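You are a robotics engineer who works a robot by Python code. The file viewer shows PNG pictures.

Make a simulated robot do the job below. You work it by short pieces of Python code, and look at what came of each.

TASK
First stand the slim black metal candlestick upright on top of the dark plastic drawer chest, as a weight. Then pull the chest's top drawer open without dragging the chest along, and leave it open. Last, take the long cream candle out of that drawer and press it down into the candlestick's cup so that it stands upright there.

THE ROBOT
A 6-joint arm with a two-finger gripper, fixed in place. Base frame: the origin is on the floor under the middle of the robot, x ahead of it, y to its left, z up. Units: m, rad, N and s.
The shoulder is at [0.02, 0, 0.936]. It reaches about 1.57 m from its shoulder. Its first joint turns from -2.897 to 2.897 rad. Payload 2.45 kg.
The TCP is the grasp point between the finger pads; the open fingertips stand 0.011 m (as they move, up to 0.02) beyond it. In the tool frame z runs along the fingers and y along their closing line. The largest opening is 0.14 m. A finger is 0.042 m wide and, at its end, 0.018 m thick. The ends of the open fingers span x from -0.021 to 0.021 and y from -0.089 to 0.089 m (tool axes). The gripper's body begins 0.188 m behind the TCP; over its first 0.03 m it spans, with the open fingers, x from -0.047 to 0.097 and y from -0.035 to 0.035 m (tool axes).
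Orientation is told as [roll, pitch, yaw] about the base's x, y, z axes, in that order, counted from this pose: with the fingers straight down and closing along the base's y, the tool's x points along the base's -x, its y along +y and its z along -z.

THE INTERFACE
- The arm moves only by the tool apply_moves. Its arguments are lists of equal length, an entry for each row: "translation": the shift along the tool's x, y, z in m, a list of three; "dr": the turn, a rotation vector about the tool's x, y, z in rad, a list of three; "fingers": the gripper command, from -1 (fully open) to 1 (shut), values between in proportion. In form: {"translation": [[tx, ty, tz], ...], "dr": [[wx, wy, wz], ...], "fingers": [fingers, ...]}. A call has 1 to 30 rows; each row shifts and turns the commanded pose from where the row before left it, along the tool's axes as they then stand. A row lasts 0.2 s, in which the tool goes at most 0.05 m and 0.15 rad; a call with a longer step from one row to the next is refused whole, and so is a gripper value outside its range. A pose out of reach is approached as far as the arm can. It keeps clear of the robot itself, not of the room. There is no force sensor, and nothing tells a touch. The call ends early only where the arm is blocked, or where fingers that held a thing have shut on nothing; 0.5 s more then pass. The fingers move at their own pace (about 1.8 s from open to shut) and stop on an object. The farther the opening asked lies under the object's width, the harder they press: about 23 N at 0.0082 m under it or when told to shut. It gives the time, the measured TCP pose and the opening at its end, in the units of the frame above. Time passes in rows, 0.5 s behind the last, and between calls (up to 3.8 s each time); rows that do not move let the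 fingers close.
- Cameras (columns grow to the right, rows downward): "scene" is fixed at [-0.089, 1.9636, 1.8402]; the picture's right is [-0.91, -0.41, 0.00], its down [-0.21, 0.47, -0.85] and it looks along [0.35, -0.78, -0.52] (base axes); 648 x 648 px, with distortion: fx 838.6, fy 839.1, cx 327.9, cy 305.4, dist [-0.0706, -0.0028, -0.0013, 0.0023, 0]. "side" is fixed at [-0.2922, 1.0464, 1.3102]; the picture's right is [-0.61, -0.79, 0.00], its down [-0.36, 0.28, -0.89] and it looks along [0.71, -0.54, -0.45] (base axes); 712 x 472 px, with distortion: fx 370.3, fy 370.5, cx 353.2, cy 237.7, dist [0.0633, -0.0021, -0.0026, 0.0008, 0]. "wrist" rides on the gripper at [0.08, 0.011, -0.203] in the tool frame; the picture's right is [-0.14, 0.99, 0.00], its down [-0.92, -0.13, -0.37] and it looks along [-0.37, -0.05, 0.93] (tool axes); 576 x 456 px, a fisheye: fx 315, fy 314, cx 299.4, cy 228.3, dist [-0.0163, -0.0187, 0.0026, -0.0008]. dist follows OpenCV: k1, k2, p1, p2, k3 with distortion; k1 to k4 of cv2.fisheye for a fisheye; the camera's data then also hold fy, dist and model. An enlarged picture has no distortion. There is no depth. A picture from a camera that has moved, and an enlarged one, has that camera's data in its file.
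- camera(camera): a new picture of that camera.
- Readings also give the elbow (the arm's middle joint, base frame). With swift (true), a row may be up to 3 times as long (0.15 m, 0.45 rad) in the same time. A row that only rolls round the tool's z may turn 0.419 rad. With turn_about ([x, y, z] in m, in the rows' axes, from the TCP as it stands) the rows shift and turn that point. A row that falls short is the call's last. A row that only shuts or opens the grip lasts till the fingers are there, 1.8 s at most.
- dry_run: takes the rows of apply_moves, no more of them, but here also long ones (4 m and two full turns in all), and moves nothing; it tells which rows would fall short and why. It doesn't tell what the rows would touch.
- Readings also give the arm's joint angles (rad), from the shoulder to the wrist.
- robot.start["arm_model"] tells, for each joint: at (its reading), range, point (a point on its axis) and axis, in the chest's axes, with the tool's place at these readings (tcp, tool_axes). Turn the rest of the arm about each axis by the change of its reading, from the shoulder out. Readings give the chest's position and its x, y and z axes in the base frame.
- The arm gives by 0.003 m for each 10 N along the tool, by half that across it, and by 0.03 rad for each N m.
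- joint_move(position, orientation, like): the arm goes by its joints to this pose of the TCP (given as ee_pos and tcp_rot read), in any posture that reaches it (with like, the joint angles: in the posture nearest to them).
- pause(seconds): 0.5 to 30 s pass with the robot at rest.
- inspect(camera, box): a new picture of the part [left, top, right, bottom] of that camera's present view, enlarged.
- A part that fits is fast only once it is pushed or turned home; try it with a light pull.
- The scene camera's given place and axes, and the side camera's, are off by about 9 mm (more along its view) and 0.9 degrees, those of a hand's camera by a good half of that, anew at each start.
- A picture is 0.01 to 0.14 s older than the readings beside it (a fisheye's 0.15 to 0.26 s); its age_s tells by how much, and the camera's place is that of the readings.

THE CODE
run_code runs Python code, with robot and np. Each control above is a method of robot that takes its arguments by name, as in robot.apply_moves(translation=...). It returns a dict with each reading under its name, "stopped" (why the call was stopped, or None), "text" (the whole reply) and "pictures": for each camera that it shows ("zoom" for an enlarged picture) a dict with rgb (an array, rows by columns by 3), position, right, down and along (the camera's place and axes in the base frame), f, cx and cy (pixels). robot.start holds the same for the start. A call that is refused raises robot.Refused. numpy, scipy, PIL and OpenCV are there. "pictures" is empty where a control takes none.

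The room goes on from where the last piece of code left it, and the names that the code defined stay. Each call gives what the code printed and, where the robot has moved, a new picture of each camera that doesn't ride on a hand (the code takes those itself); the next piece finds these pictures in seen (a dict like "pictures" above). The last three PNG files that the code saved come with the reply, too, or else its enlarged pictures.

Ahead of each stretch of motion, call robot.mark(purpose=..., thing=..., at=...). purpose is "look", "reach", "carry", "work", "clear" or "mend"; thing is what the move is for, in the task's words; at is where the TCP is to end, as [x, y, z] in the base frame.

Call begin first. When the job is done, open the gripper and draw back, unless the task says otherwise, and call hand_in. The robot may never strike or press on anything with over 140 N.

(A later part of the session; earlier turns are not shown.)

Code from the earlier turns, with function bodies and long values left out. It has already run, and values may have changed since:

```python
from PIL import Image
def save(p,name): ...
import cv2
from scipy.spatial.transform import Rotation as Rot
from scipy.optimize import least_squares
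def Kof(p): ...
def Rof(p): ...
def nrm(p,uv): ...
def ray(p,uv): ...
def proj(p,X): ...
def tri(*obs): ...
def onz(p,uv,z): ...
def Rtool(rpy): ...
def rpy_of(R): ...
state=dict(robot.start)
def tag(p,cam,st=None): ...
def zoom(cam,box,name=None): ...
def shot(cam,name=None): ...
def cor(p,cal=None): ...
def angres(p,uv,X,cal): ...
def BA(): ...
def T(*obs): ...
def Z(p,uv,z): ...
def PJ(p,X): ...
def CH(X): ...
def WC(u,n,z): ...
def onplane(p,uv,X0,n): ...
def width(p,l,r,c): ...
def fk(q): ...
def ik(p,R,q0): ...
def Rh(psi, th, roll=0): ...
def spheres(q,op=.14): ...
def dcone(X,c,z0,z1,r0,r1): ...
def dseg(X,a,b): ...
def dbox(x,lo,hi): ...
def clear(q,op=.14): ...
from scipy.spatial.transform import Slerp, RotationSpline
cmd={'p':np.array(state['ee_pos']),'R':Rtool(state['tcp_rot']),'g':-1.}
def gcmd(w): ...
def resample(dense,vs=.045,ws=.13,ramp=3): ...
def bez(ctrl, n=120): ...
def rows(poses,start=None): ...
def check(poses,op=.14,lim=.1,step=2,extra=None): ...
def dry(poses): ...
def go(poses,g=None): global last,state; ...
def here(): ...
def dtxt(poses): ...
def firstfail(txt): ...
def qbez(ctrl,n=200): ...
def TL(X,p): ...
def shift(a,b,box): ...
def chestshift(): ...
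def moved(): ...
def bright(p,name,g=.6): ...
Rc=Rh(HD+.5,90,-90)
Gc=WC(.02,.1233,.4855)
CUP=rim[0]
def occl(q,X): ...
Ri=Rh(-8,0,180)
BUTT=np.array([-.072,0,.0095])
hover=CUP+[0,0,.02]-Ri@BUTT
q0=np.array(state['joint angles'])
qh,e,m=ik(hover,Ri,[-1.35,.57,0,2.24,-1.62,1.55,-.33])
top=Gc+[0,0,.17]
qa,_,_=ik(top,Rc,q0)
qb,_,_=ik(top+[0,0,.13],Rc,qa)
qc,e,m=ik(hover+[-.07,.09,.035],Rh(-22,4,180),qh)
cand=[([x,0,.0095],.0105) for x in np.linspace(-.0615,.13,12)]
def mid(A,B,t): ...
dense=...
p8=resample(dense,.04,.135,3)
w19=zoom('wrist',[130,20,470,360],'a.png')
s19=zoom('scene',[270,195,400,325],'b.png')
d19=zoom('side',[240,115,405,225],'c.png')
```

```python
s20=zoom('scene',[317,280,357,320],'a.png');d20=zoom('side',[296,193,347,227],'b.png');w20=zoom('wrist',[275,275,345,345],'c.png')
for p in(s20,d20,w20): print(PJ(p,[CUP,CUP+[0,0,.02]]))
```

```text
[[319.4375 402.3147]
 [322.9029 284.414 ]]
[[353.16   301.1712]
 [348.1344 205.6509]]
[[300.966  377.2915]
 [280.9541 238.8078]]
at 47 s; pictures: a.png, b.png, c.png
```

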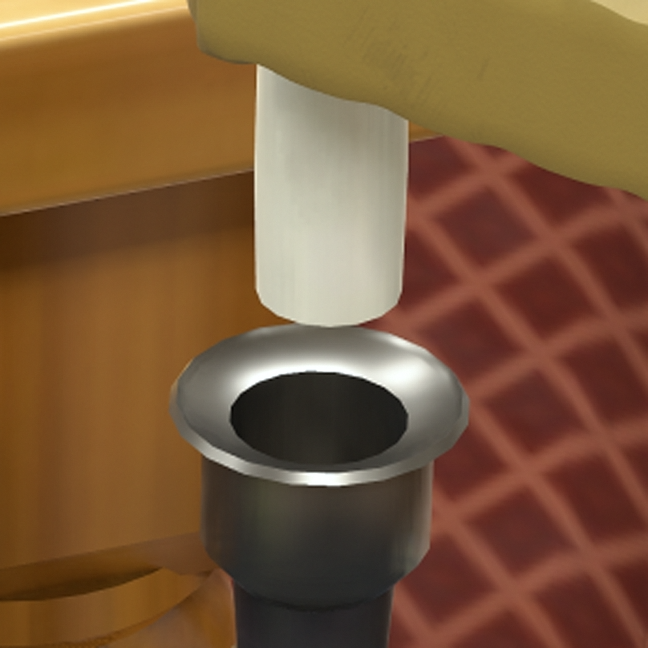

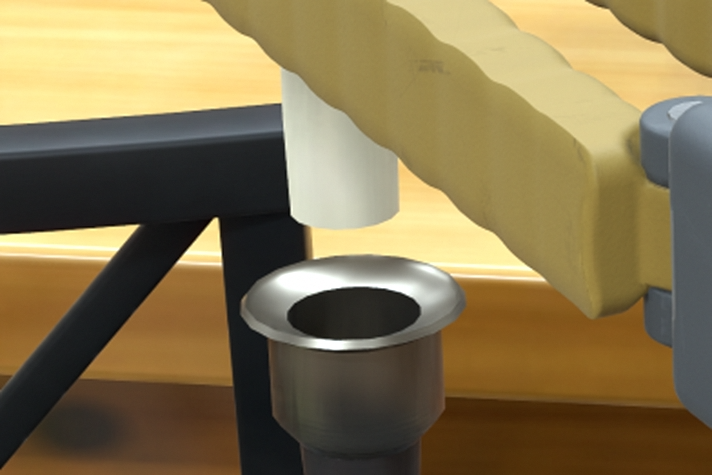

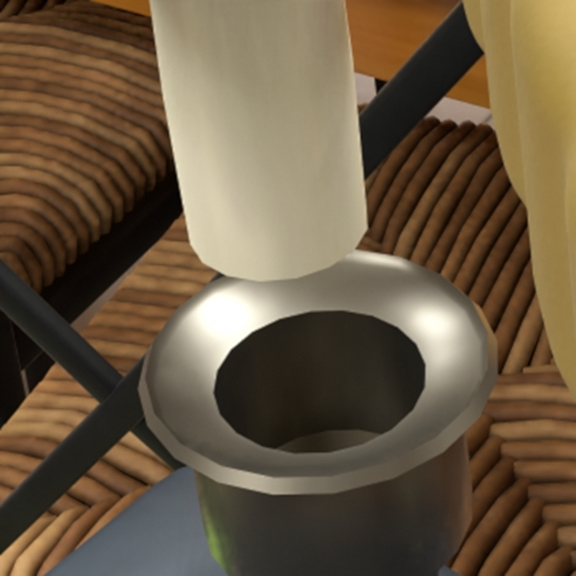

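```python
rimobs=[(s20,(319.5,402.3)),(d20,(353.2,301.2)),(w20,(319,367))]
def rel(obs,off):
    f=lambda X:np.concatenate([(PJ(p,X+o)-np.array(uv))/p['f']*np.linalg.norm(X-p['position']) for (p,uv),o in zip(obs,off)])
    s=least_squares(f,CUP+[0,0,.02]);return s.x,np.abs(s.fun).max()
off=[]
for p,uv in rimobs:
    o,d=ray(cor(p),uv);off.append(o+d*((CUP-o)@d)-CUP)
print(off)
butt,e=rel([(s20,(329.5,288)),(d20,(345,208)),(w20,(279,228))],off);print('butt',butt-CUP,e)
tip,e=rel([(s19,(343,71)),(d19,(329,62)),(w19,(248.5,96))],off);print('tip',tip-CUP,e)
print('fixed cams only',T((s19,(343,71)),(d19,(329,62)))[0]-CUP,T((s20,(329.5,288)),(d20,(345,208)))[0]-CUP)
a=Z(w20,(312,311),.9057+off[2][2]);n=a-np.array(w20['position']);n[2]=0
print('socket bottom',onplane(w20,(328,430),a,n)[2]-off[2][2]-CUP[2],'hole dia',np.linalg.norm(Z(s20,(231,418),.9057)-Z(s20,(408,418),.9057)),'butt dia',width(s20,(256,288),(403,288),butt)[1],width(s20,(254,190),(408,190),butt))
```

```text
[array([-0., -0.,  0.]), array([-0., -0., -0.]), array([ 0.0003, -0.0024,  0.0007])]
butt [-0.002   0.0023  0.0213] 0.0005843501433732892
tip [0.0017 0.0005 0.2232] 0.0006882579084848805
fixed cams only [0.0016 0.0001 0.2236] [-0.0018  0.0017  0.0207]
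socket bottom -0.021438861986650237 hole dia 0.025740062592159683 butt dia 0.02117859247530113 (array([0.4858, 0.5734, 0.9459]), np.float64(0.022078594571184478))
at 47 s; pictures: none, as the robot has not moved
```

```python
dR=Rot.from_rotvec([-.0084,-.018,0]).as_matrix();R2=dR@Ri
b_rel=Ri@np.array([-.071,0,.0095])
base=cmd['p']+b_rel-dR@b_rel+[.002,-.0021,0]   # TCP with the butt centred, 0.021 over the rim
def at(depth): return (base+[0,0,-.021-depth],R2)
robot.mark(purpose='work',thing="long cream candle into the candlestick's cup",at=at(.024)[0].tolist())
go([((cmd['p']+base)/2+[0,0,-.003],mid(Ri,R2,.5))]+[at(x) for x in(-.012,-.006,-.001,.003,.007,.010)],1)
def look(tag_=''):
    a=zoom('scene',[283,205,393,315]);b=zoom('side',[255,125,395,230]);c=zoom('wrist',[130,20,470,360]);return a,b,c
s21,d21,w21=look()
print('tip pred',[PJ(p,CUP+[0,0,.202-.010]) for p in(s21,d21)])
save(s21,'a.png');save(d21,'b.png');w22=zoom('wrist',[265,250,345,330],'c.png')
```

```text
clock: 48.3
ee_pos: [0.4809, 0.572, 0.9685]
tcp_rot: [2.762, 1.55, -0.523]
grip_width: 0.0203
joint angles: [-1.34, 0.613, 0.0, 2.262, -1.658, 1.566, -0.274]
elbow: [0.1186, 0.4291, 1.4796]
joints allow a turn about the tool's z of: [3.142, -2.618]
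chest position: [-0.0003, -0.0002, 0.9359]
chest axes: [[1.0, 0.0, 0.0], [0.0, 1.0, -0.0002], [0.0, 0.0002, 1.0]]
err [ 0.002   0.0012 -0.0006] [-0.0019 -0.0001 -0.0038]
tip pred [array([330.5544, 110.3631]), array([321.3587,  78.9444])]
at 48 s; pictures: scene, side, a.png, b.png, c.png
```

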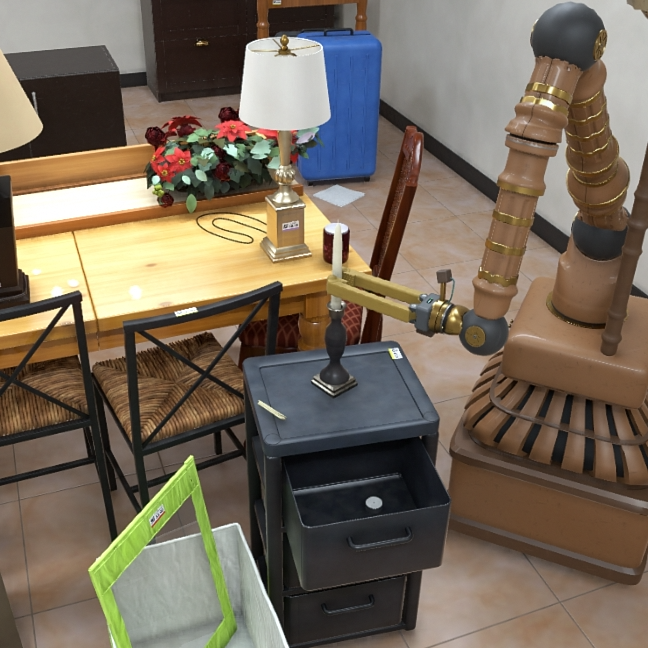

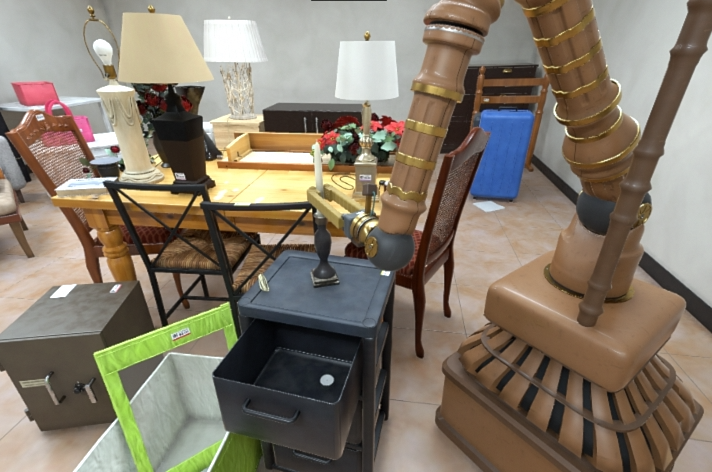

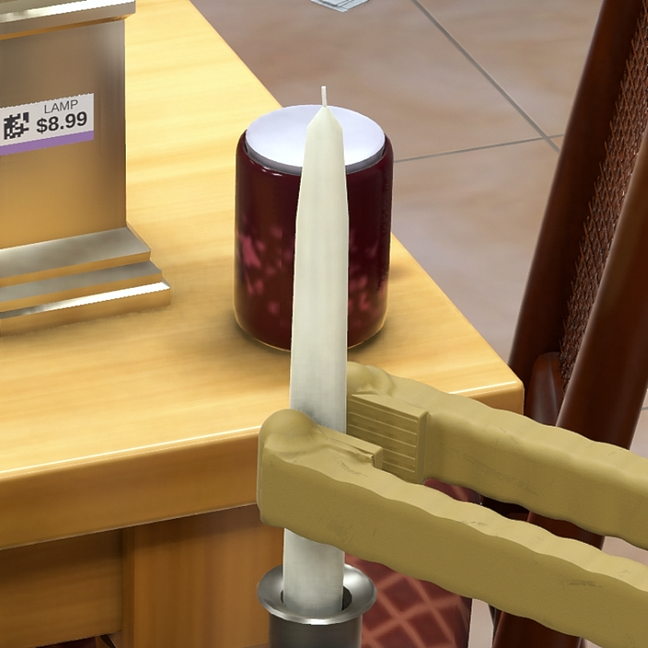

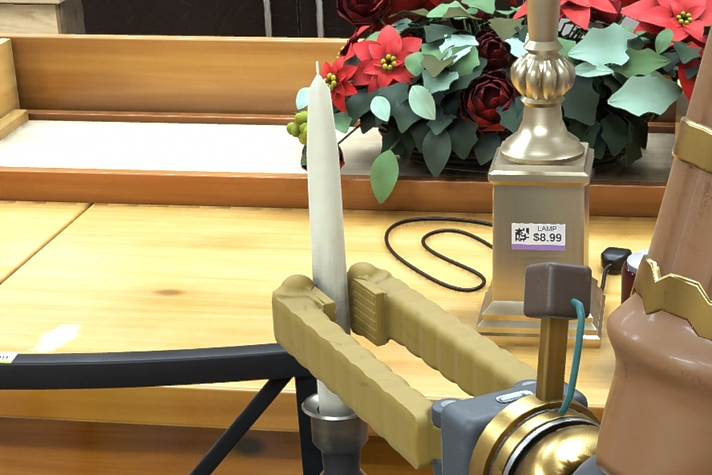

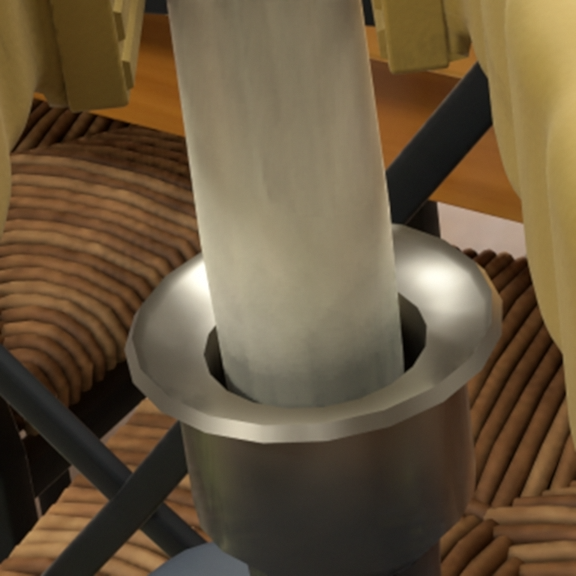

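```python
def track(a,b,uv,h=22):
    A=cv2.cvtColor(np.asarray(a['rgb']).astype(np.uint8),cv2.COLOR_RGB2GRAY);B=cv2.cvtColor(np.asarray(b['rgb']).astype(np.uint8),cv2.COLOR_RGB2GRAY)
    u,v=[int(round(x)) for x in uv];m=cv2.matchTemplate(B,A[v-h:v+h,u-h:u+h],cv2.TM_CCOEFF_NORMED);_,mx,_,l=cv2.minMaxLoc(m);return (l[0]+h-u,l[1]+h-v,round(mx,2))
print('tip now',T((s21,(324.5,106)),(d21,(318,74.5)))[0]-CUP)
base=base+[-.0011,-.0005,0]
robot.mark(purpose='work',thing="long cream candle into the candlestick's cup",at=at(.026)[0].tolist())
go([at(x) for x in(.013,.016,.019,.0215,.0235,.025,.026)],1)
s23,d23,w23=look()
print('tip pred at depth .0214',[PJ(p,CUP+[0,0,.202-.0214]) for p in(s23,d23)])
save(s23,'a.png');save(d23,'b.png');save(w23,'c.png');w24=zoom('wrist',[265,250,345,330]);_=chestshift()
```

```text
tip now [0.0018 0.001  0.194 ]
clock: 49.8
ee_pos: [0.4806, 0.5708, 0.9558]
tcp_rot: [2.798, 1.547, -0.488]
grip_width: 0.0203
joint angles: [-1.342, 0.634, 0.0, 2.264, -1.658, 1.571, -0.251]
elbow: [0.1254, 0.4427, 1.4695]
joints allow a turn about the tool's z of: [3.142, -2.618]
chest position: [-0.0003, -0.0003, 0.9359]
chest axes: [[1.0, 0.0, 0.0], [0.0, 1.0, -0.0001], [0.0, 0.0001, 1.0]]
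err [0.0028 0.0005 0.0027] [-0.0027 -0.0031 -0.0048]
tip pred at depth .0214 [array([329.6681, 140.5157]), array([322.465 ,  99.9729])]
chest shift px (0.6 mm each) [(np.int64(0), np.int64(0), 1.0), (np.int64(0), np.int64(0), 1.0), (np.int64(0), np.int64(0), 1.0), (np.int64(180), np.int64(179), 0.51)]
at 50 s; pictures: scene, side, a.png, b.png, c.png
```

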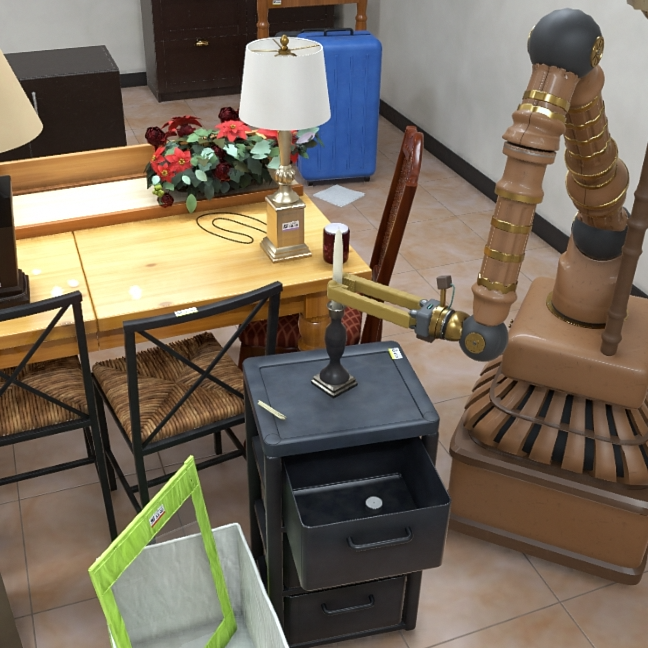

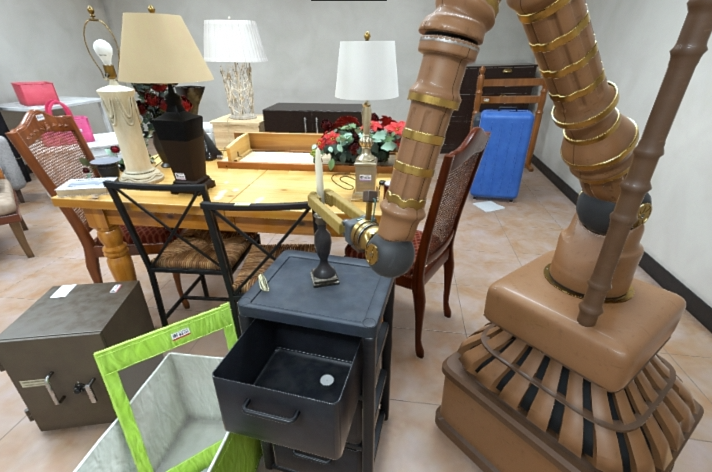

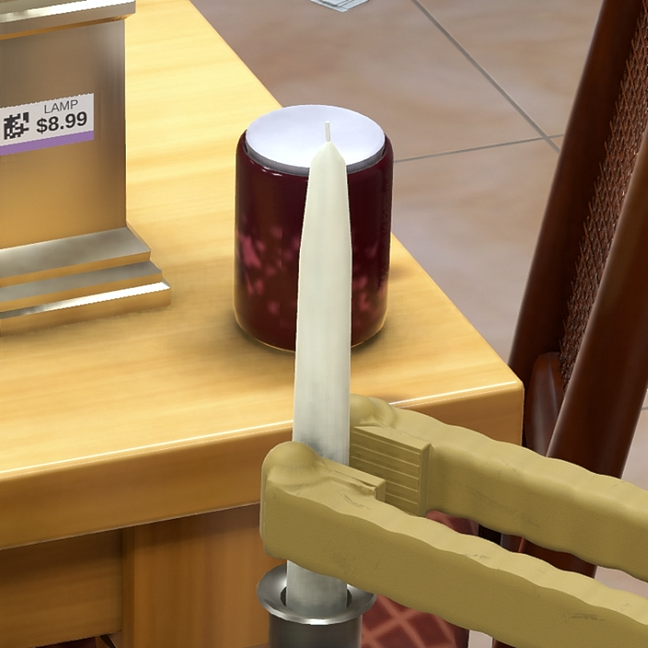

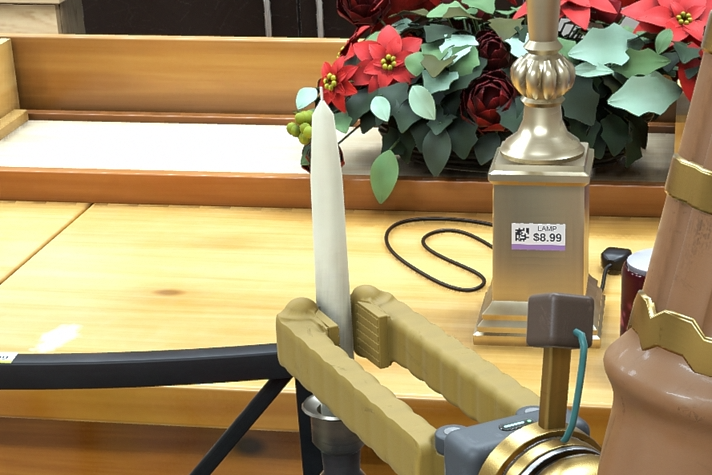

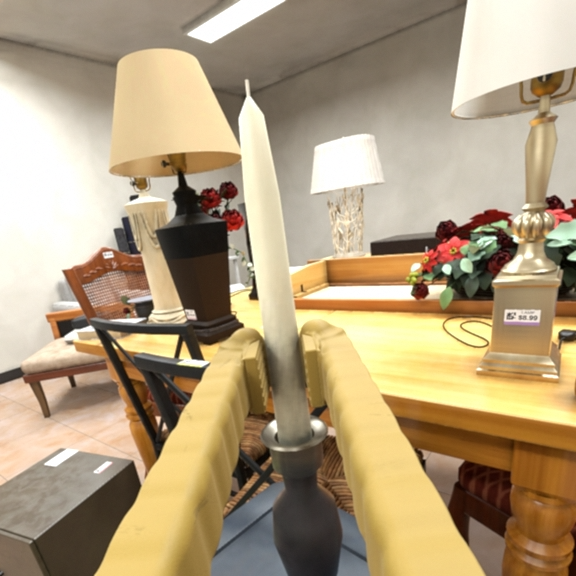

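```python
def fine(): return (zoom('scene',[319,212,359,252]),zoom('scene',[317,280,357,320]),zoom('wrist',[265,250,345,330]),zoom('scene',[305,350,365,410]))
def cmpf(a,b):
    print('tip (7px/mm)',track(a[0],b[0],PJ(a[0],CUP+[0,0,.181]),50),'cup (6px/mm)',track(a[1],b[1],(235,465),45),'cup in hand (7px/mm)',track(a[2],b[2],(300,345),60),'foot (4px/mm)',track(a[3],b[3],(320,450),60))
F0=fine()
robot.mark(purpose='work',thing="long cream candle into the candlestick's cup",at=at(.0275)[0].tolist())
go([at(.027),at(.0275)],1);F1=fine();cmpf(F0,F1)
robot.mark(purpose='work',thing="long cream candle: light pull to try the fit",at=at(.0207)[0].tolist())
go([at(.025),at(.023),at(.0217),at(.0207)],1);F2=fine();cmpf(F1,F2)
def side_by(A,B,name): Image.fromarray(np.hstack([np.asarray(A['rgb']),np.asarray(B['rgb'])]).astype(np.uint8)).save(name)
side_by(F1[1],F2[1],'a.png');side_by(F1[2],F2[2],'b.png');side_by(F1[3],F2[3],'c.png')
```

```text
clock: 50.3
ee_pos: [0.4805, 0.5709, 0.9557]
tcp_rot: [2.856, 1.547, -0.431]
grip_width: 0.0203
joint angles: [-1.344, 0.635, 0.0, 2.264, -1.658, 1.574, -0.25]
elbow: [0.1241, 0.4434, 1.4695]
joints allow a turn about the tool's z of: [3.142, -2.618]
chest position: [-0.0003, -0.0003, 0.9359]
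chest axes: [[1.0, 0.0, 0.0001], [0.0, 1.0, 0.0], [-0.0001, 0.0, 1.0]]
err [0.0027 0.0006 0.0041] [-0.0014 -0.0037 -0.0058]
tip (7px/mm) (4, 2, 0.97) cup (6px/mm) (0, 0, 1.0) cup in hand (7px/mm) (1, -2, 1.0) foot (4px/mm) (0, 0, 1.0)
clock: 51.3
ee_pos: [0.479, 0.5716, 0.9581]
tcp_rot: [2.692, 1.549, -0.594]
grip_width: 0.0203
joint angles: [-1.344, 0.628, 0.0, 2.264, -1.656, 1.567, -0.257]
elbow: [0.1225, 0.4393, 1.4754]
joints allow a turn about the tool's z of: [3.142, -2.618]
chest position: [-0.0003, -0.0003, 0.9359]
chest axes: [[1.0, 0.0, 0.0], [0.0, 1.0, -0.0001], [0.0, 0.0001, 1.0]]
err [ 0.0012  0.0013 -0.0003] [-0.0037 -0.0001 -0.0048]
tip (7px/mm) (-2, -9, 0.95) cup (6px/mm) (1, 0, 0.99) cup in hand (7px/mm) (0, 4, 1.0) foot (4px/mm) (0, 0, 1.0)
at 51 s; pictures: scene, side, a.png, b.png, c.png
```

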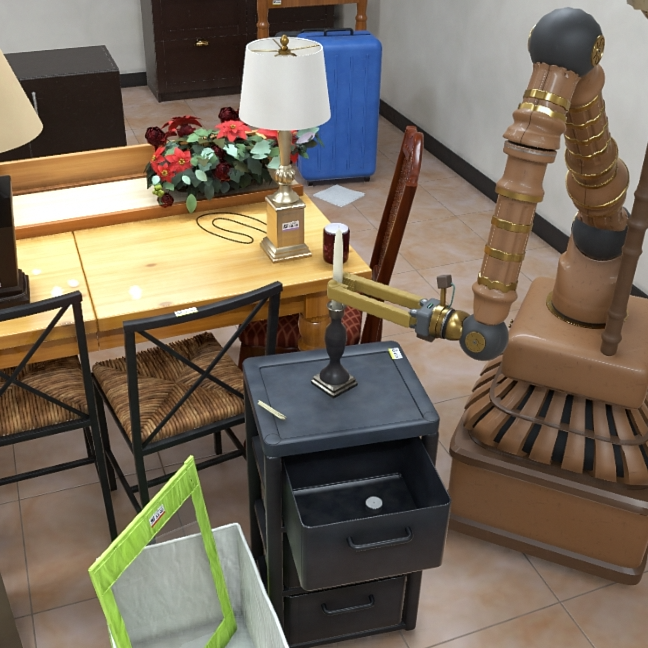

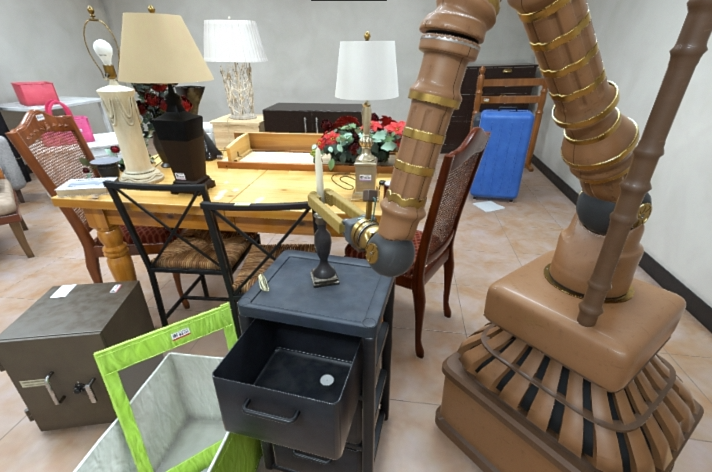

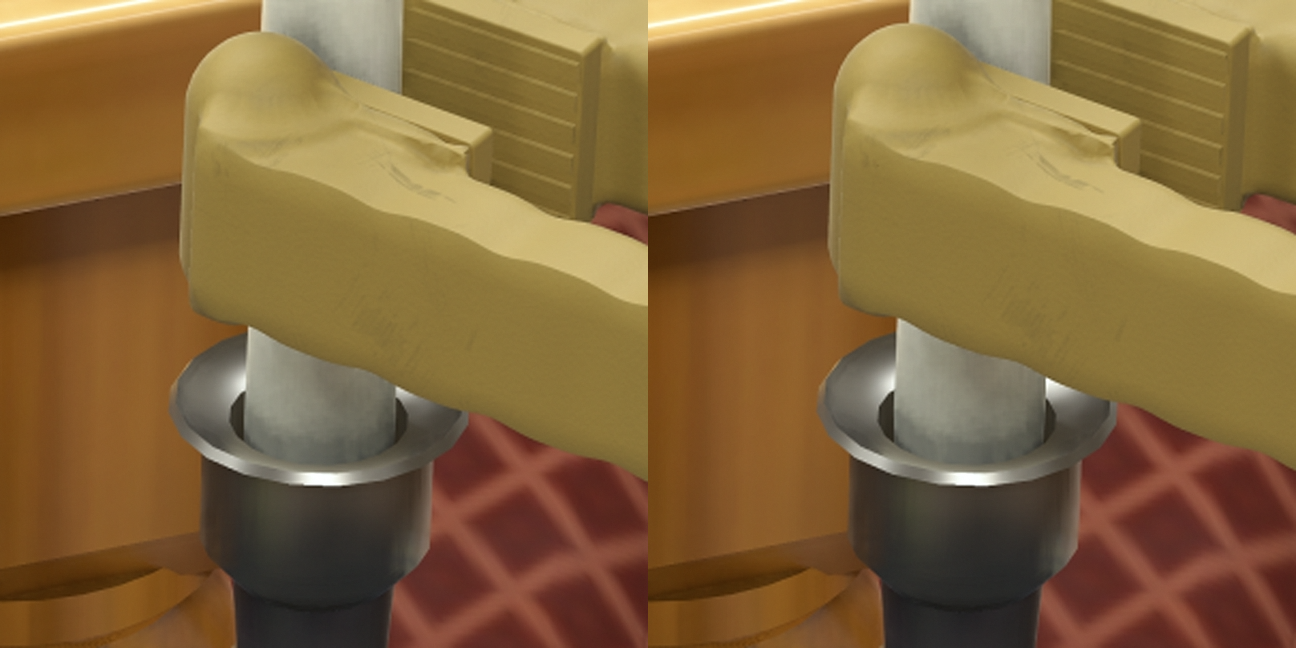

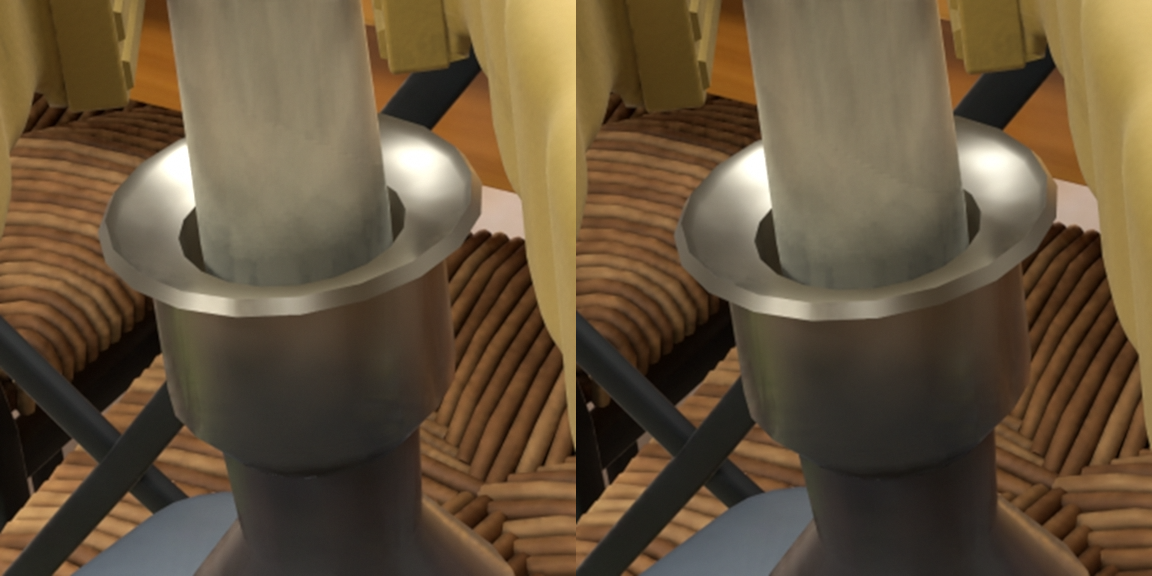

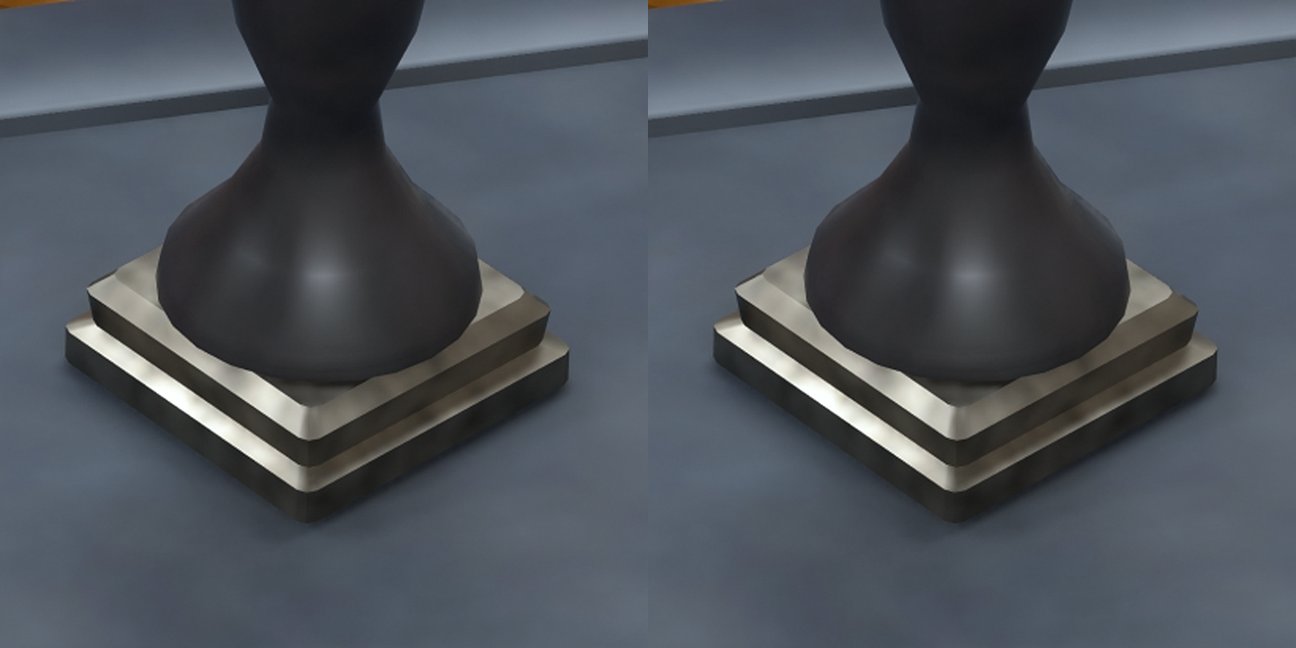

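```python
def sub(a,b,box):
    l,t,r,bb=box;A=cv2.cvtColor(np.asarray(a['rgb']).astype(np.uint8),cv2.COLOR_RGB2GRAY);B=cv2.cvtColor(np.asarray(b['rgb']).astype(np.uint8),cv2.COLOR_RGB2GRAY)
    m=cv2.matchTemplate(B,A[t:bb,l:r],cv2.TM_CCOEFF_NORMED);_,mx,_,(x,y)=cv2.minMaxLoc(m)
    f=lambda a,b,c:.5*(a-c)/(a-2*b+c)
    return np.round([x-l+f(*m[y,x-1:x+2]),y-t+f(*m[y-1:y+2,x]),mx],2)
s25,d25,w25=look()
nn=CUP-np.array(s19['position']);nn[2]=0
print('hover wick',onplane(s19,(342,55),CUP,nn)[2]-CUP[2])
for name,p in(('d.010',s21),('d.026',s23),('d.0207',s25)):
    o=sub(s21,p,(262,415,330,470));print(name,'finger',o,'finger z',onplane(p,np.array([290,410])+o[:2],CUP,nn)[2],'cup',sub(s21,p,(258,605,375,640)))
print('hover finger z',onplane(s19,(316,333),CUP,nn)[2])
for i,(A,B) in enumerate(((F0,F1),(F1,F2))):
    print('cup',sub(A[1],B[1],(170,440,470,600)),'foot',sub(A[3],B[3],(60,300,580,530)),'finger',sub(A[1],B[1],(200,50,450,280)),'wristcup',sub(A[2],B[2],(100,270,480,470)))
print('cup vs before',sub(s20,F2[1],(170,470,470,600)),sub(s20,F1[1],(170,470,470,600)))
print('candle in hand',sub(w21,w23,(235,70,262,115)),sub(w21,w25,(235,70,262,115)))
side_by(F1[0],F2[0],'a.png')
```

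```text
hover wick 0.23087692770600965
d.010 finger [ 0.02 -0.    1.  ] finger z 0.9828763964282266 cup [ 0. -0.  1.]
d.026 finger [ 6.54 33.77  0.83] finger z 0.9692337071182674 cup [-0.15  0.05  0.99]
d.0207 finger [ 7.02 30.73  0.82] finger z 0.9704791615260523 cup [-0.04  0.03  0.99]
hover finger z 1.0132135926398371
cup [-0.12  0.06  1.  ] foot [-0.06  0.04  1.  ] finger [1.96 1.73 1.  ] wristcup [ 2.88 -0.02  0.93]
cup [ 0.29 -0.12  1.  ] foot [ 0.09 -0.07  1.  ] finger [ 0.58 -8.92  1.  ] wristcup [-5.78  2.08  0.9 ]
cup vs before [-0.08 -0.19  0.99] [-0.28 -0.09  0.99]
candle in hand [-0.02 -0.24  1.  ] [-0.12 -0.35  1.  ]
at 51 s; pictures: a.png
```

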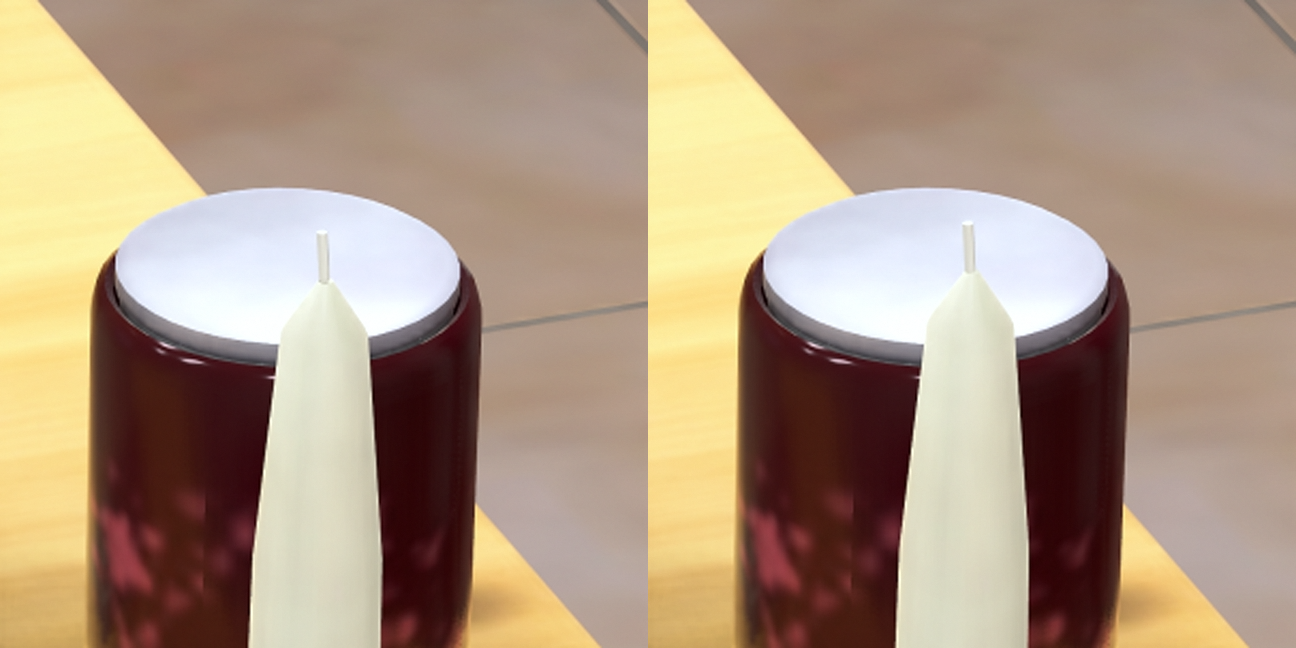

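```python
robot.mark(purpose='work',thing="long cream candle: light pull to try the fit",at=at(.0182)[0].tolist())
go([at(.0194),at(.0182)],1);F3=fine();cmpf(F2,F3)
A,B=F2,F3
print('cup',sub(A[1],B[1],(170,440,470,600)),'foot',sub(A[3],B[3],(60,300,580,530)),'finger',sub(A[1],B[1],(200,50,450,280)),'wristcup',sub(A[2],B[2],(100,270,480,470)))
side_by(F2[1],F3[1],'a.png');side_by(F2[2],F3[2],'b.png');side_by(F2[3],F3[3],'c.png')
```

```text
clock: 52.0
ee_pos: [0.478, 0.5711, 0.9605]
tcp_rot: [2.719, 1.552, -0.566]
grip_width: 0.0203
joint angles: [-1.344, 0.625, 0.0, 2.264, -1.656, 1.567, -0.26]
elbow: [0.1208, 0.4381, 1.4759]
joints allow a turn about the tool's z of: [3.142, -2.618]
chest position: [-0.0003, -0.0003, 0.9359]
chest axes: [[1.0, 0.0, 0.0], [0.0, 1.0, -0.0001], [0.0, 0.0001, 1.0]]
err [ 0.0002  0.0008 -0.0004] [-0.0016  0.0021 -0.0038]
tip (7px/mm) (4, -14, 0.93) cup (6px/mm) (0, 0, 0.99) cup in hand (7px/mm) (6, 21, 0.99) foot (4px/mm) (0, 0, 1.0)
cup [ 0.03 -0.01  1.  ] foot [-0. -0.  1.] finger [  3.46 -14.19   1.  ] wristcup [-4.8  18.46  0.84]
at 52 s; pictures: scene, side, a.png, b.png, c.png
```

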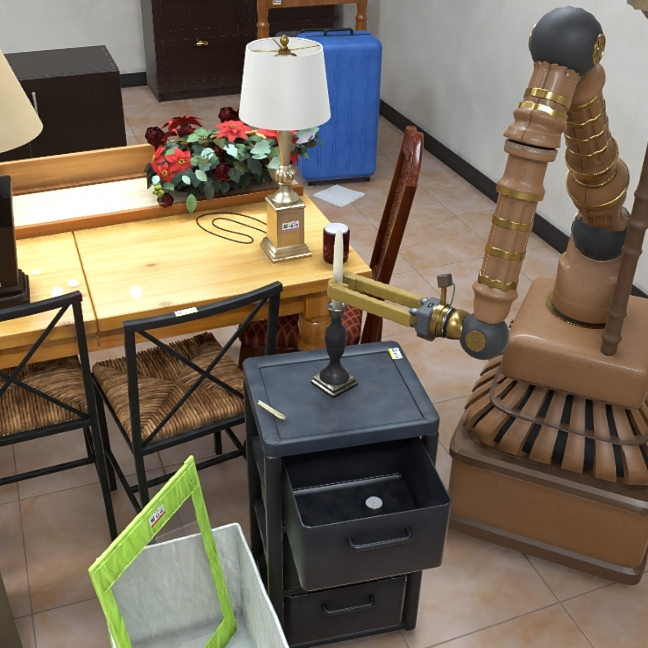

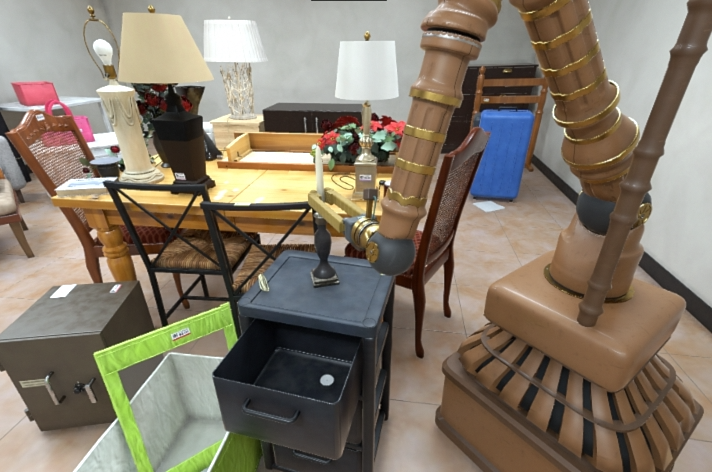

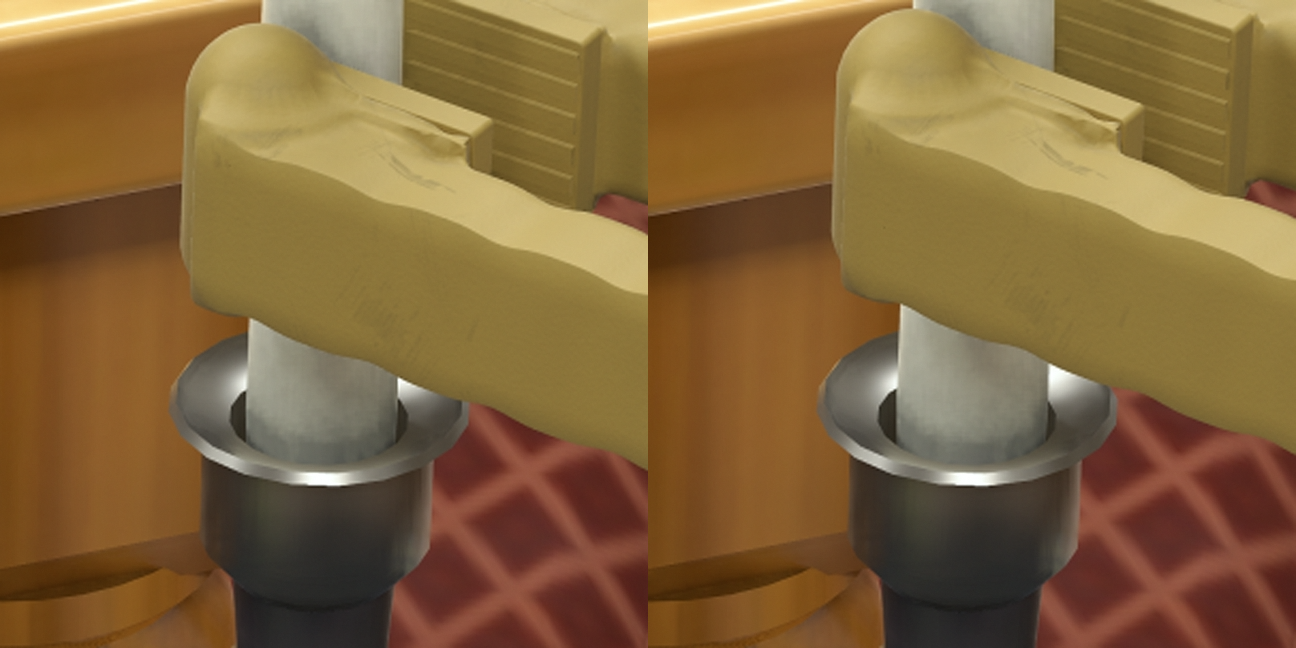

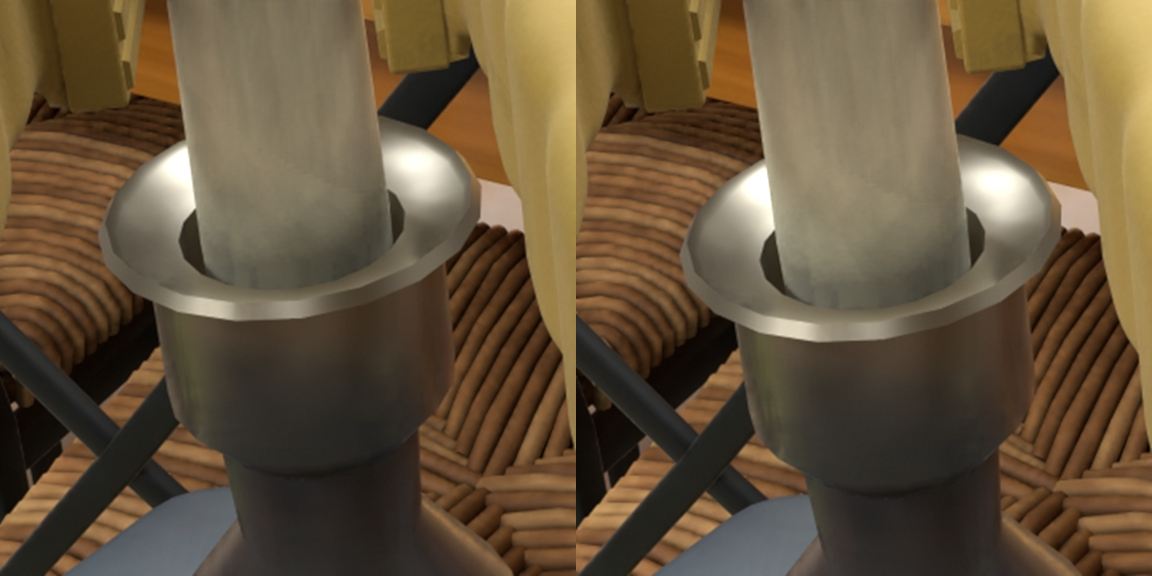

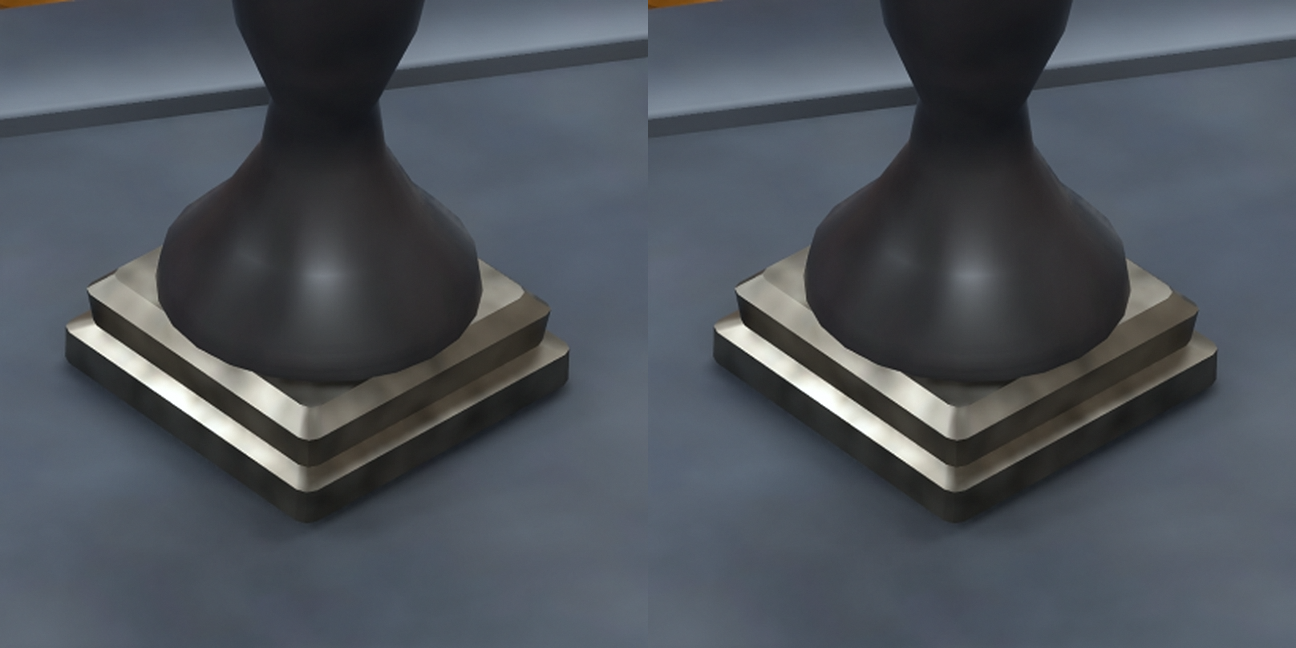

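```python
s26,d26,w26=look()
def rewarp(p,q):
    H=Kof(q)@np.linalg.inv(Kof(p));r=dict(q);r['rgb']=cv2.warpAffine(np.asarray(p['rgb']).astype(np.uint8),H[:2],q['rgb'].shape[1::-1],flags=cv2.INTER_CUBIC);return r
def subm(a,b,poly):
    A=np.asarray(a['rgb']).astype(np.float32);B=np.asarray(b['rgb']).astype(np.float32)
    poly=np.array(poly,np.int32);l,t=poly.min(0);r,bb=poly.max(0)+1;mask=np.zeros((bb-t,r-l),np.uint8);cv2.fillPoly(mask,[poly-[l,t]],1)
    m=cv2.matchTemplate(B.mean(2),A[t:bb,l:r].mean(2),cv2.TM_CCOEFF_NORMED,mask=mask.astype(np.float32));m=np.nan_to_num(m,posinf=0,neginf=0);m[m>1.001]=0;_,mx,_,(x,y)=cv2.minMaxLoc(m)
    f=lambda a,b,c:.5*(a-c)/(a-2*b+c)
    return np.array([x-l+f(*m[y,x-1:x+2]),y-t+f(*m[y-1:y+2,x]),mx])
ps=[(264,432),(278,413),(300,413),(330,435),(375,450),(375,490),(300,500),(263,490)]
pd=[(277,294),(286,279),(303,278),(330,300),(333,320),(310,345),(277,330)]
for name,dep,s,d_ in(('hover',-.021,s19,d19),('in',.010,s21,d21),('press',.026,s23,d23),('pull1',.0207,s25,d25),('pull2',.0182,s26,d26)):
    a=subm(s21,rewarp(s,s21),ps);b=subm(d21,rewarp(d_,d21),pd)
    X,e=T((s21,np.array([290,432])+a[:2]),(d21,np.array([297,290])+b[:2]))
    if name=='hover': X0=X
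    print(name,a.round(2),b.round(2),'mm',((X-X0)*1000).round(2),'lag up',round((X[2]-X0[2]+dep+.021)*1000,2),e.round(4))
print((base-hover)*1000)
```

```text
hover [  7.71 -75.22   0.97] [ -1.78 -50.99   0.95] mm [0. 0. 0.] lag up 0.0 [0.0005 0.0005]
in [0.01 0.   1.  ] [ 0.01 -0.01  1.  ] mm [  2.35  -0.46 -30.78] lag up 0.22 [0.0005 0.0005]
press [ 3.66 32.85  0.99] [ 3.2  23.07  0.98] mm [  0.82  -0.82 -44.1 ] lag up 2.9 [0.0007 0.0007]
pull1 [ 3.14 29.19  0.99] [ 3.93 21.8   0.99] mm [  1.52  -1.85 -43.57] lag up -1.87 [0.0009 0.0009]
pull2 [ 5.35 23.78  0.99] [ 4.31 16.71  0.99] mm [  0.56  -1.56 -40.53] lag up -1.33 [0.0005 0.0005]
[-0.3763 -2.0044 -0.1944]
at 52 s; pictures: 268_zoom.png, 269_zoom.png, 270_zoom.png
```

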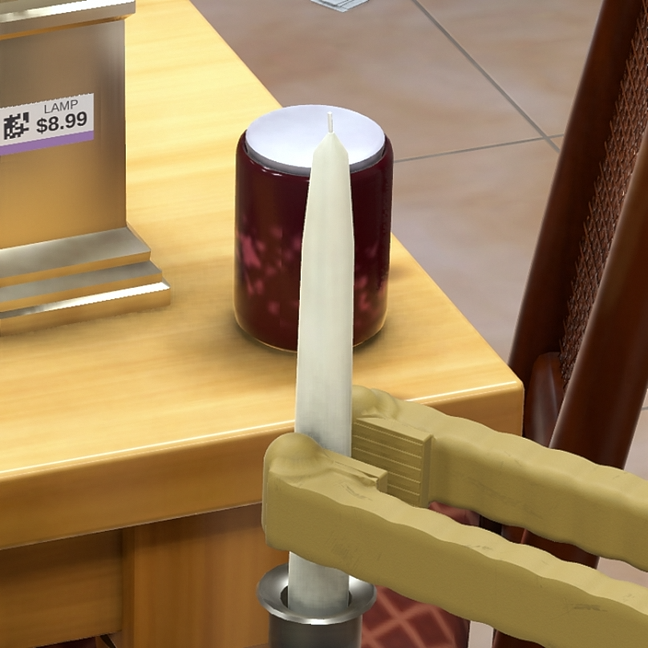

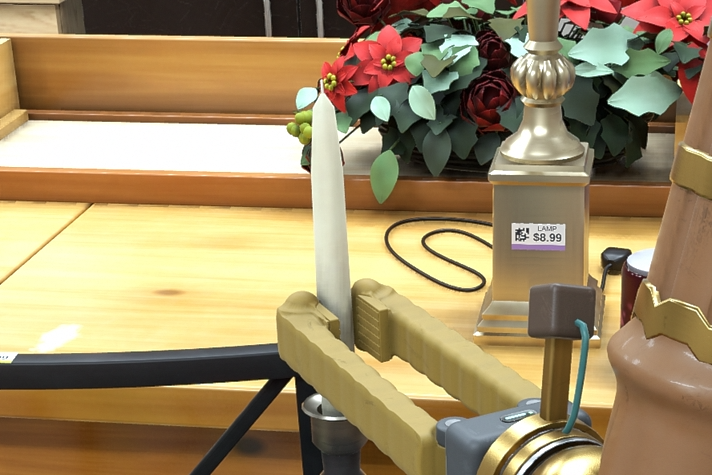

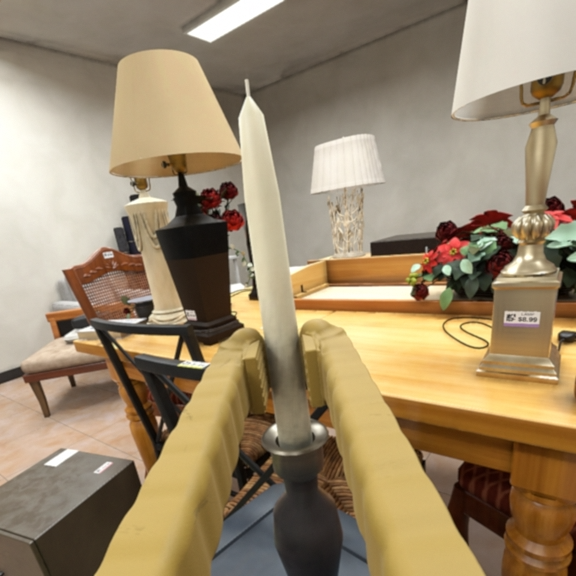

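```python
def lagnow(dep):
    s,d_,w_=look();a=subm(s21,s,ps);b=subm(d21,d_,pd)
    X,e=T((s21,np.array([290,432])+a[:2]),(d21,np.array([297,290])+b[:2]))
    print('mm',((X-X0)*1000).round(2),'lag up',round((X[2]-X0[2]+dep+.021)*1000,2),'slip',sub(w21,w_,(235,70,262,115)));return s,d_,w_
robot.mark(purpose='work',thing="long cream candle: lift clear to press home again",at=at(-.005)[0].tolist())
go([at(x) for x in(.014,.007,0,-.005)],1)
_=lagnow(-.005);F4=fine()
print('cup',sub(F3[1],F4[1],(170,470,470,600)),'foot',sub(F3[3],F4[3],(60,300,580,530)))
save(F4[1],'a.png');save(F4[2],'b.png')
```

```text
clock: 53.2
ee_pos: [0.4794, 0.5712, 0.9841]
tcp_rot: [2.72, 1.552, -0.566]
grip_width: 0.0203
joint angles: [-1.344, 0.588, 0.0, 2.26, -1.656, 1.562, -0.3]
elbow: [0.1144, 0.4169, 1.4946]
joints allow a turn about the tool's z of: [3.316, -2.618]
chest position: [-0.0003, -0.0003, 0.9359]
chest axes: [[1.0, 0.0, 0.0], [0.0, 1.0, -0.0002], [0.0, 0.0002, 1.0]]
err [0.0016 0.0009 0.    ] [-0.0016  0.0021 -0.0048]
mm [  0.78  -1.12 -16.1 ] lag up -0.1 slip [-0.16 -0.13  1.  ]
cup [0.02 0.35 0.99] foot [-0. -0.  1.]
at 53 s; pictures: scene, side, a.png, b.png
```

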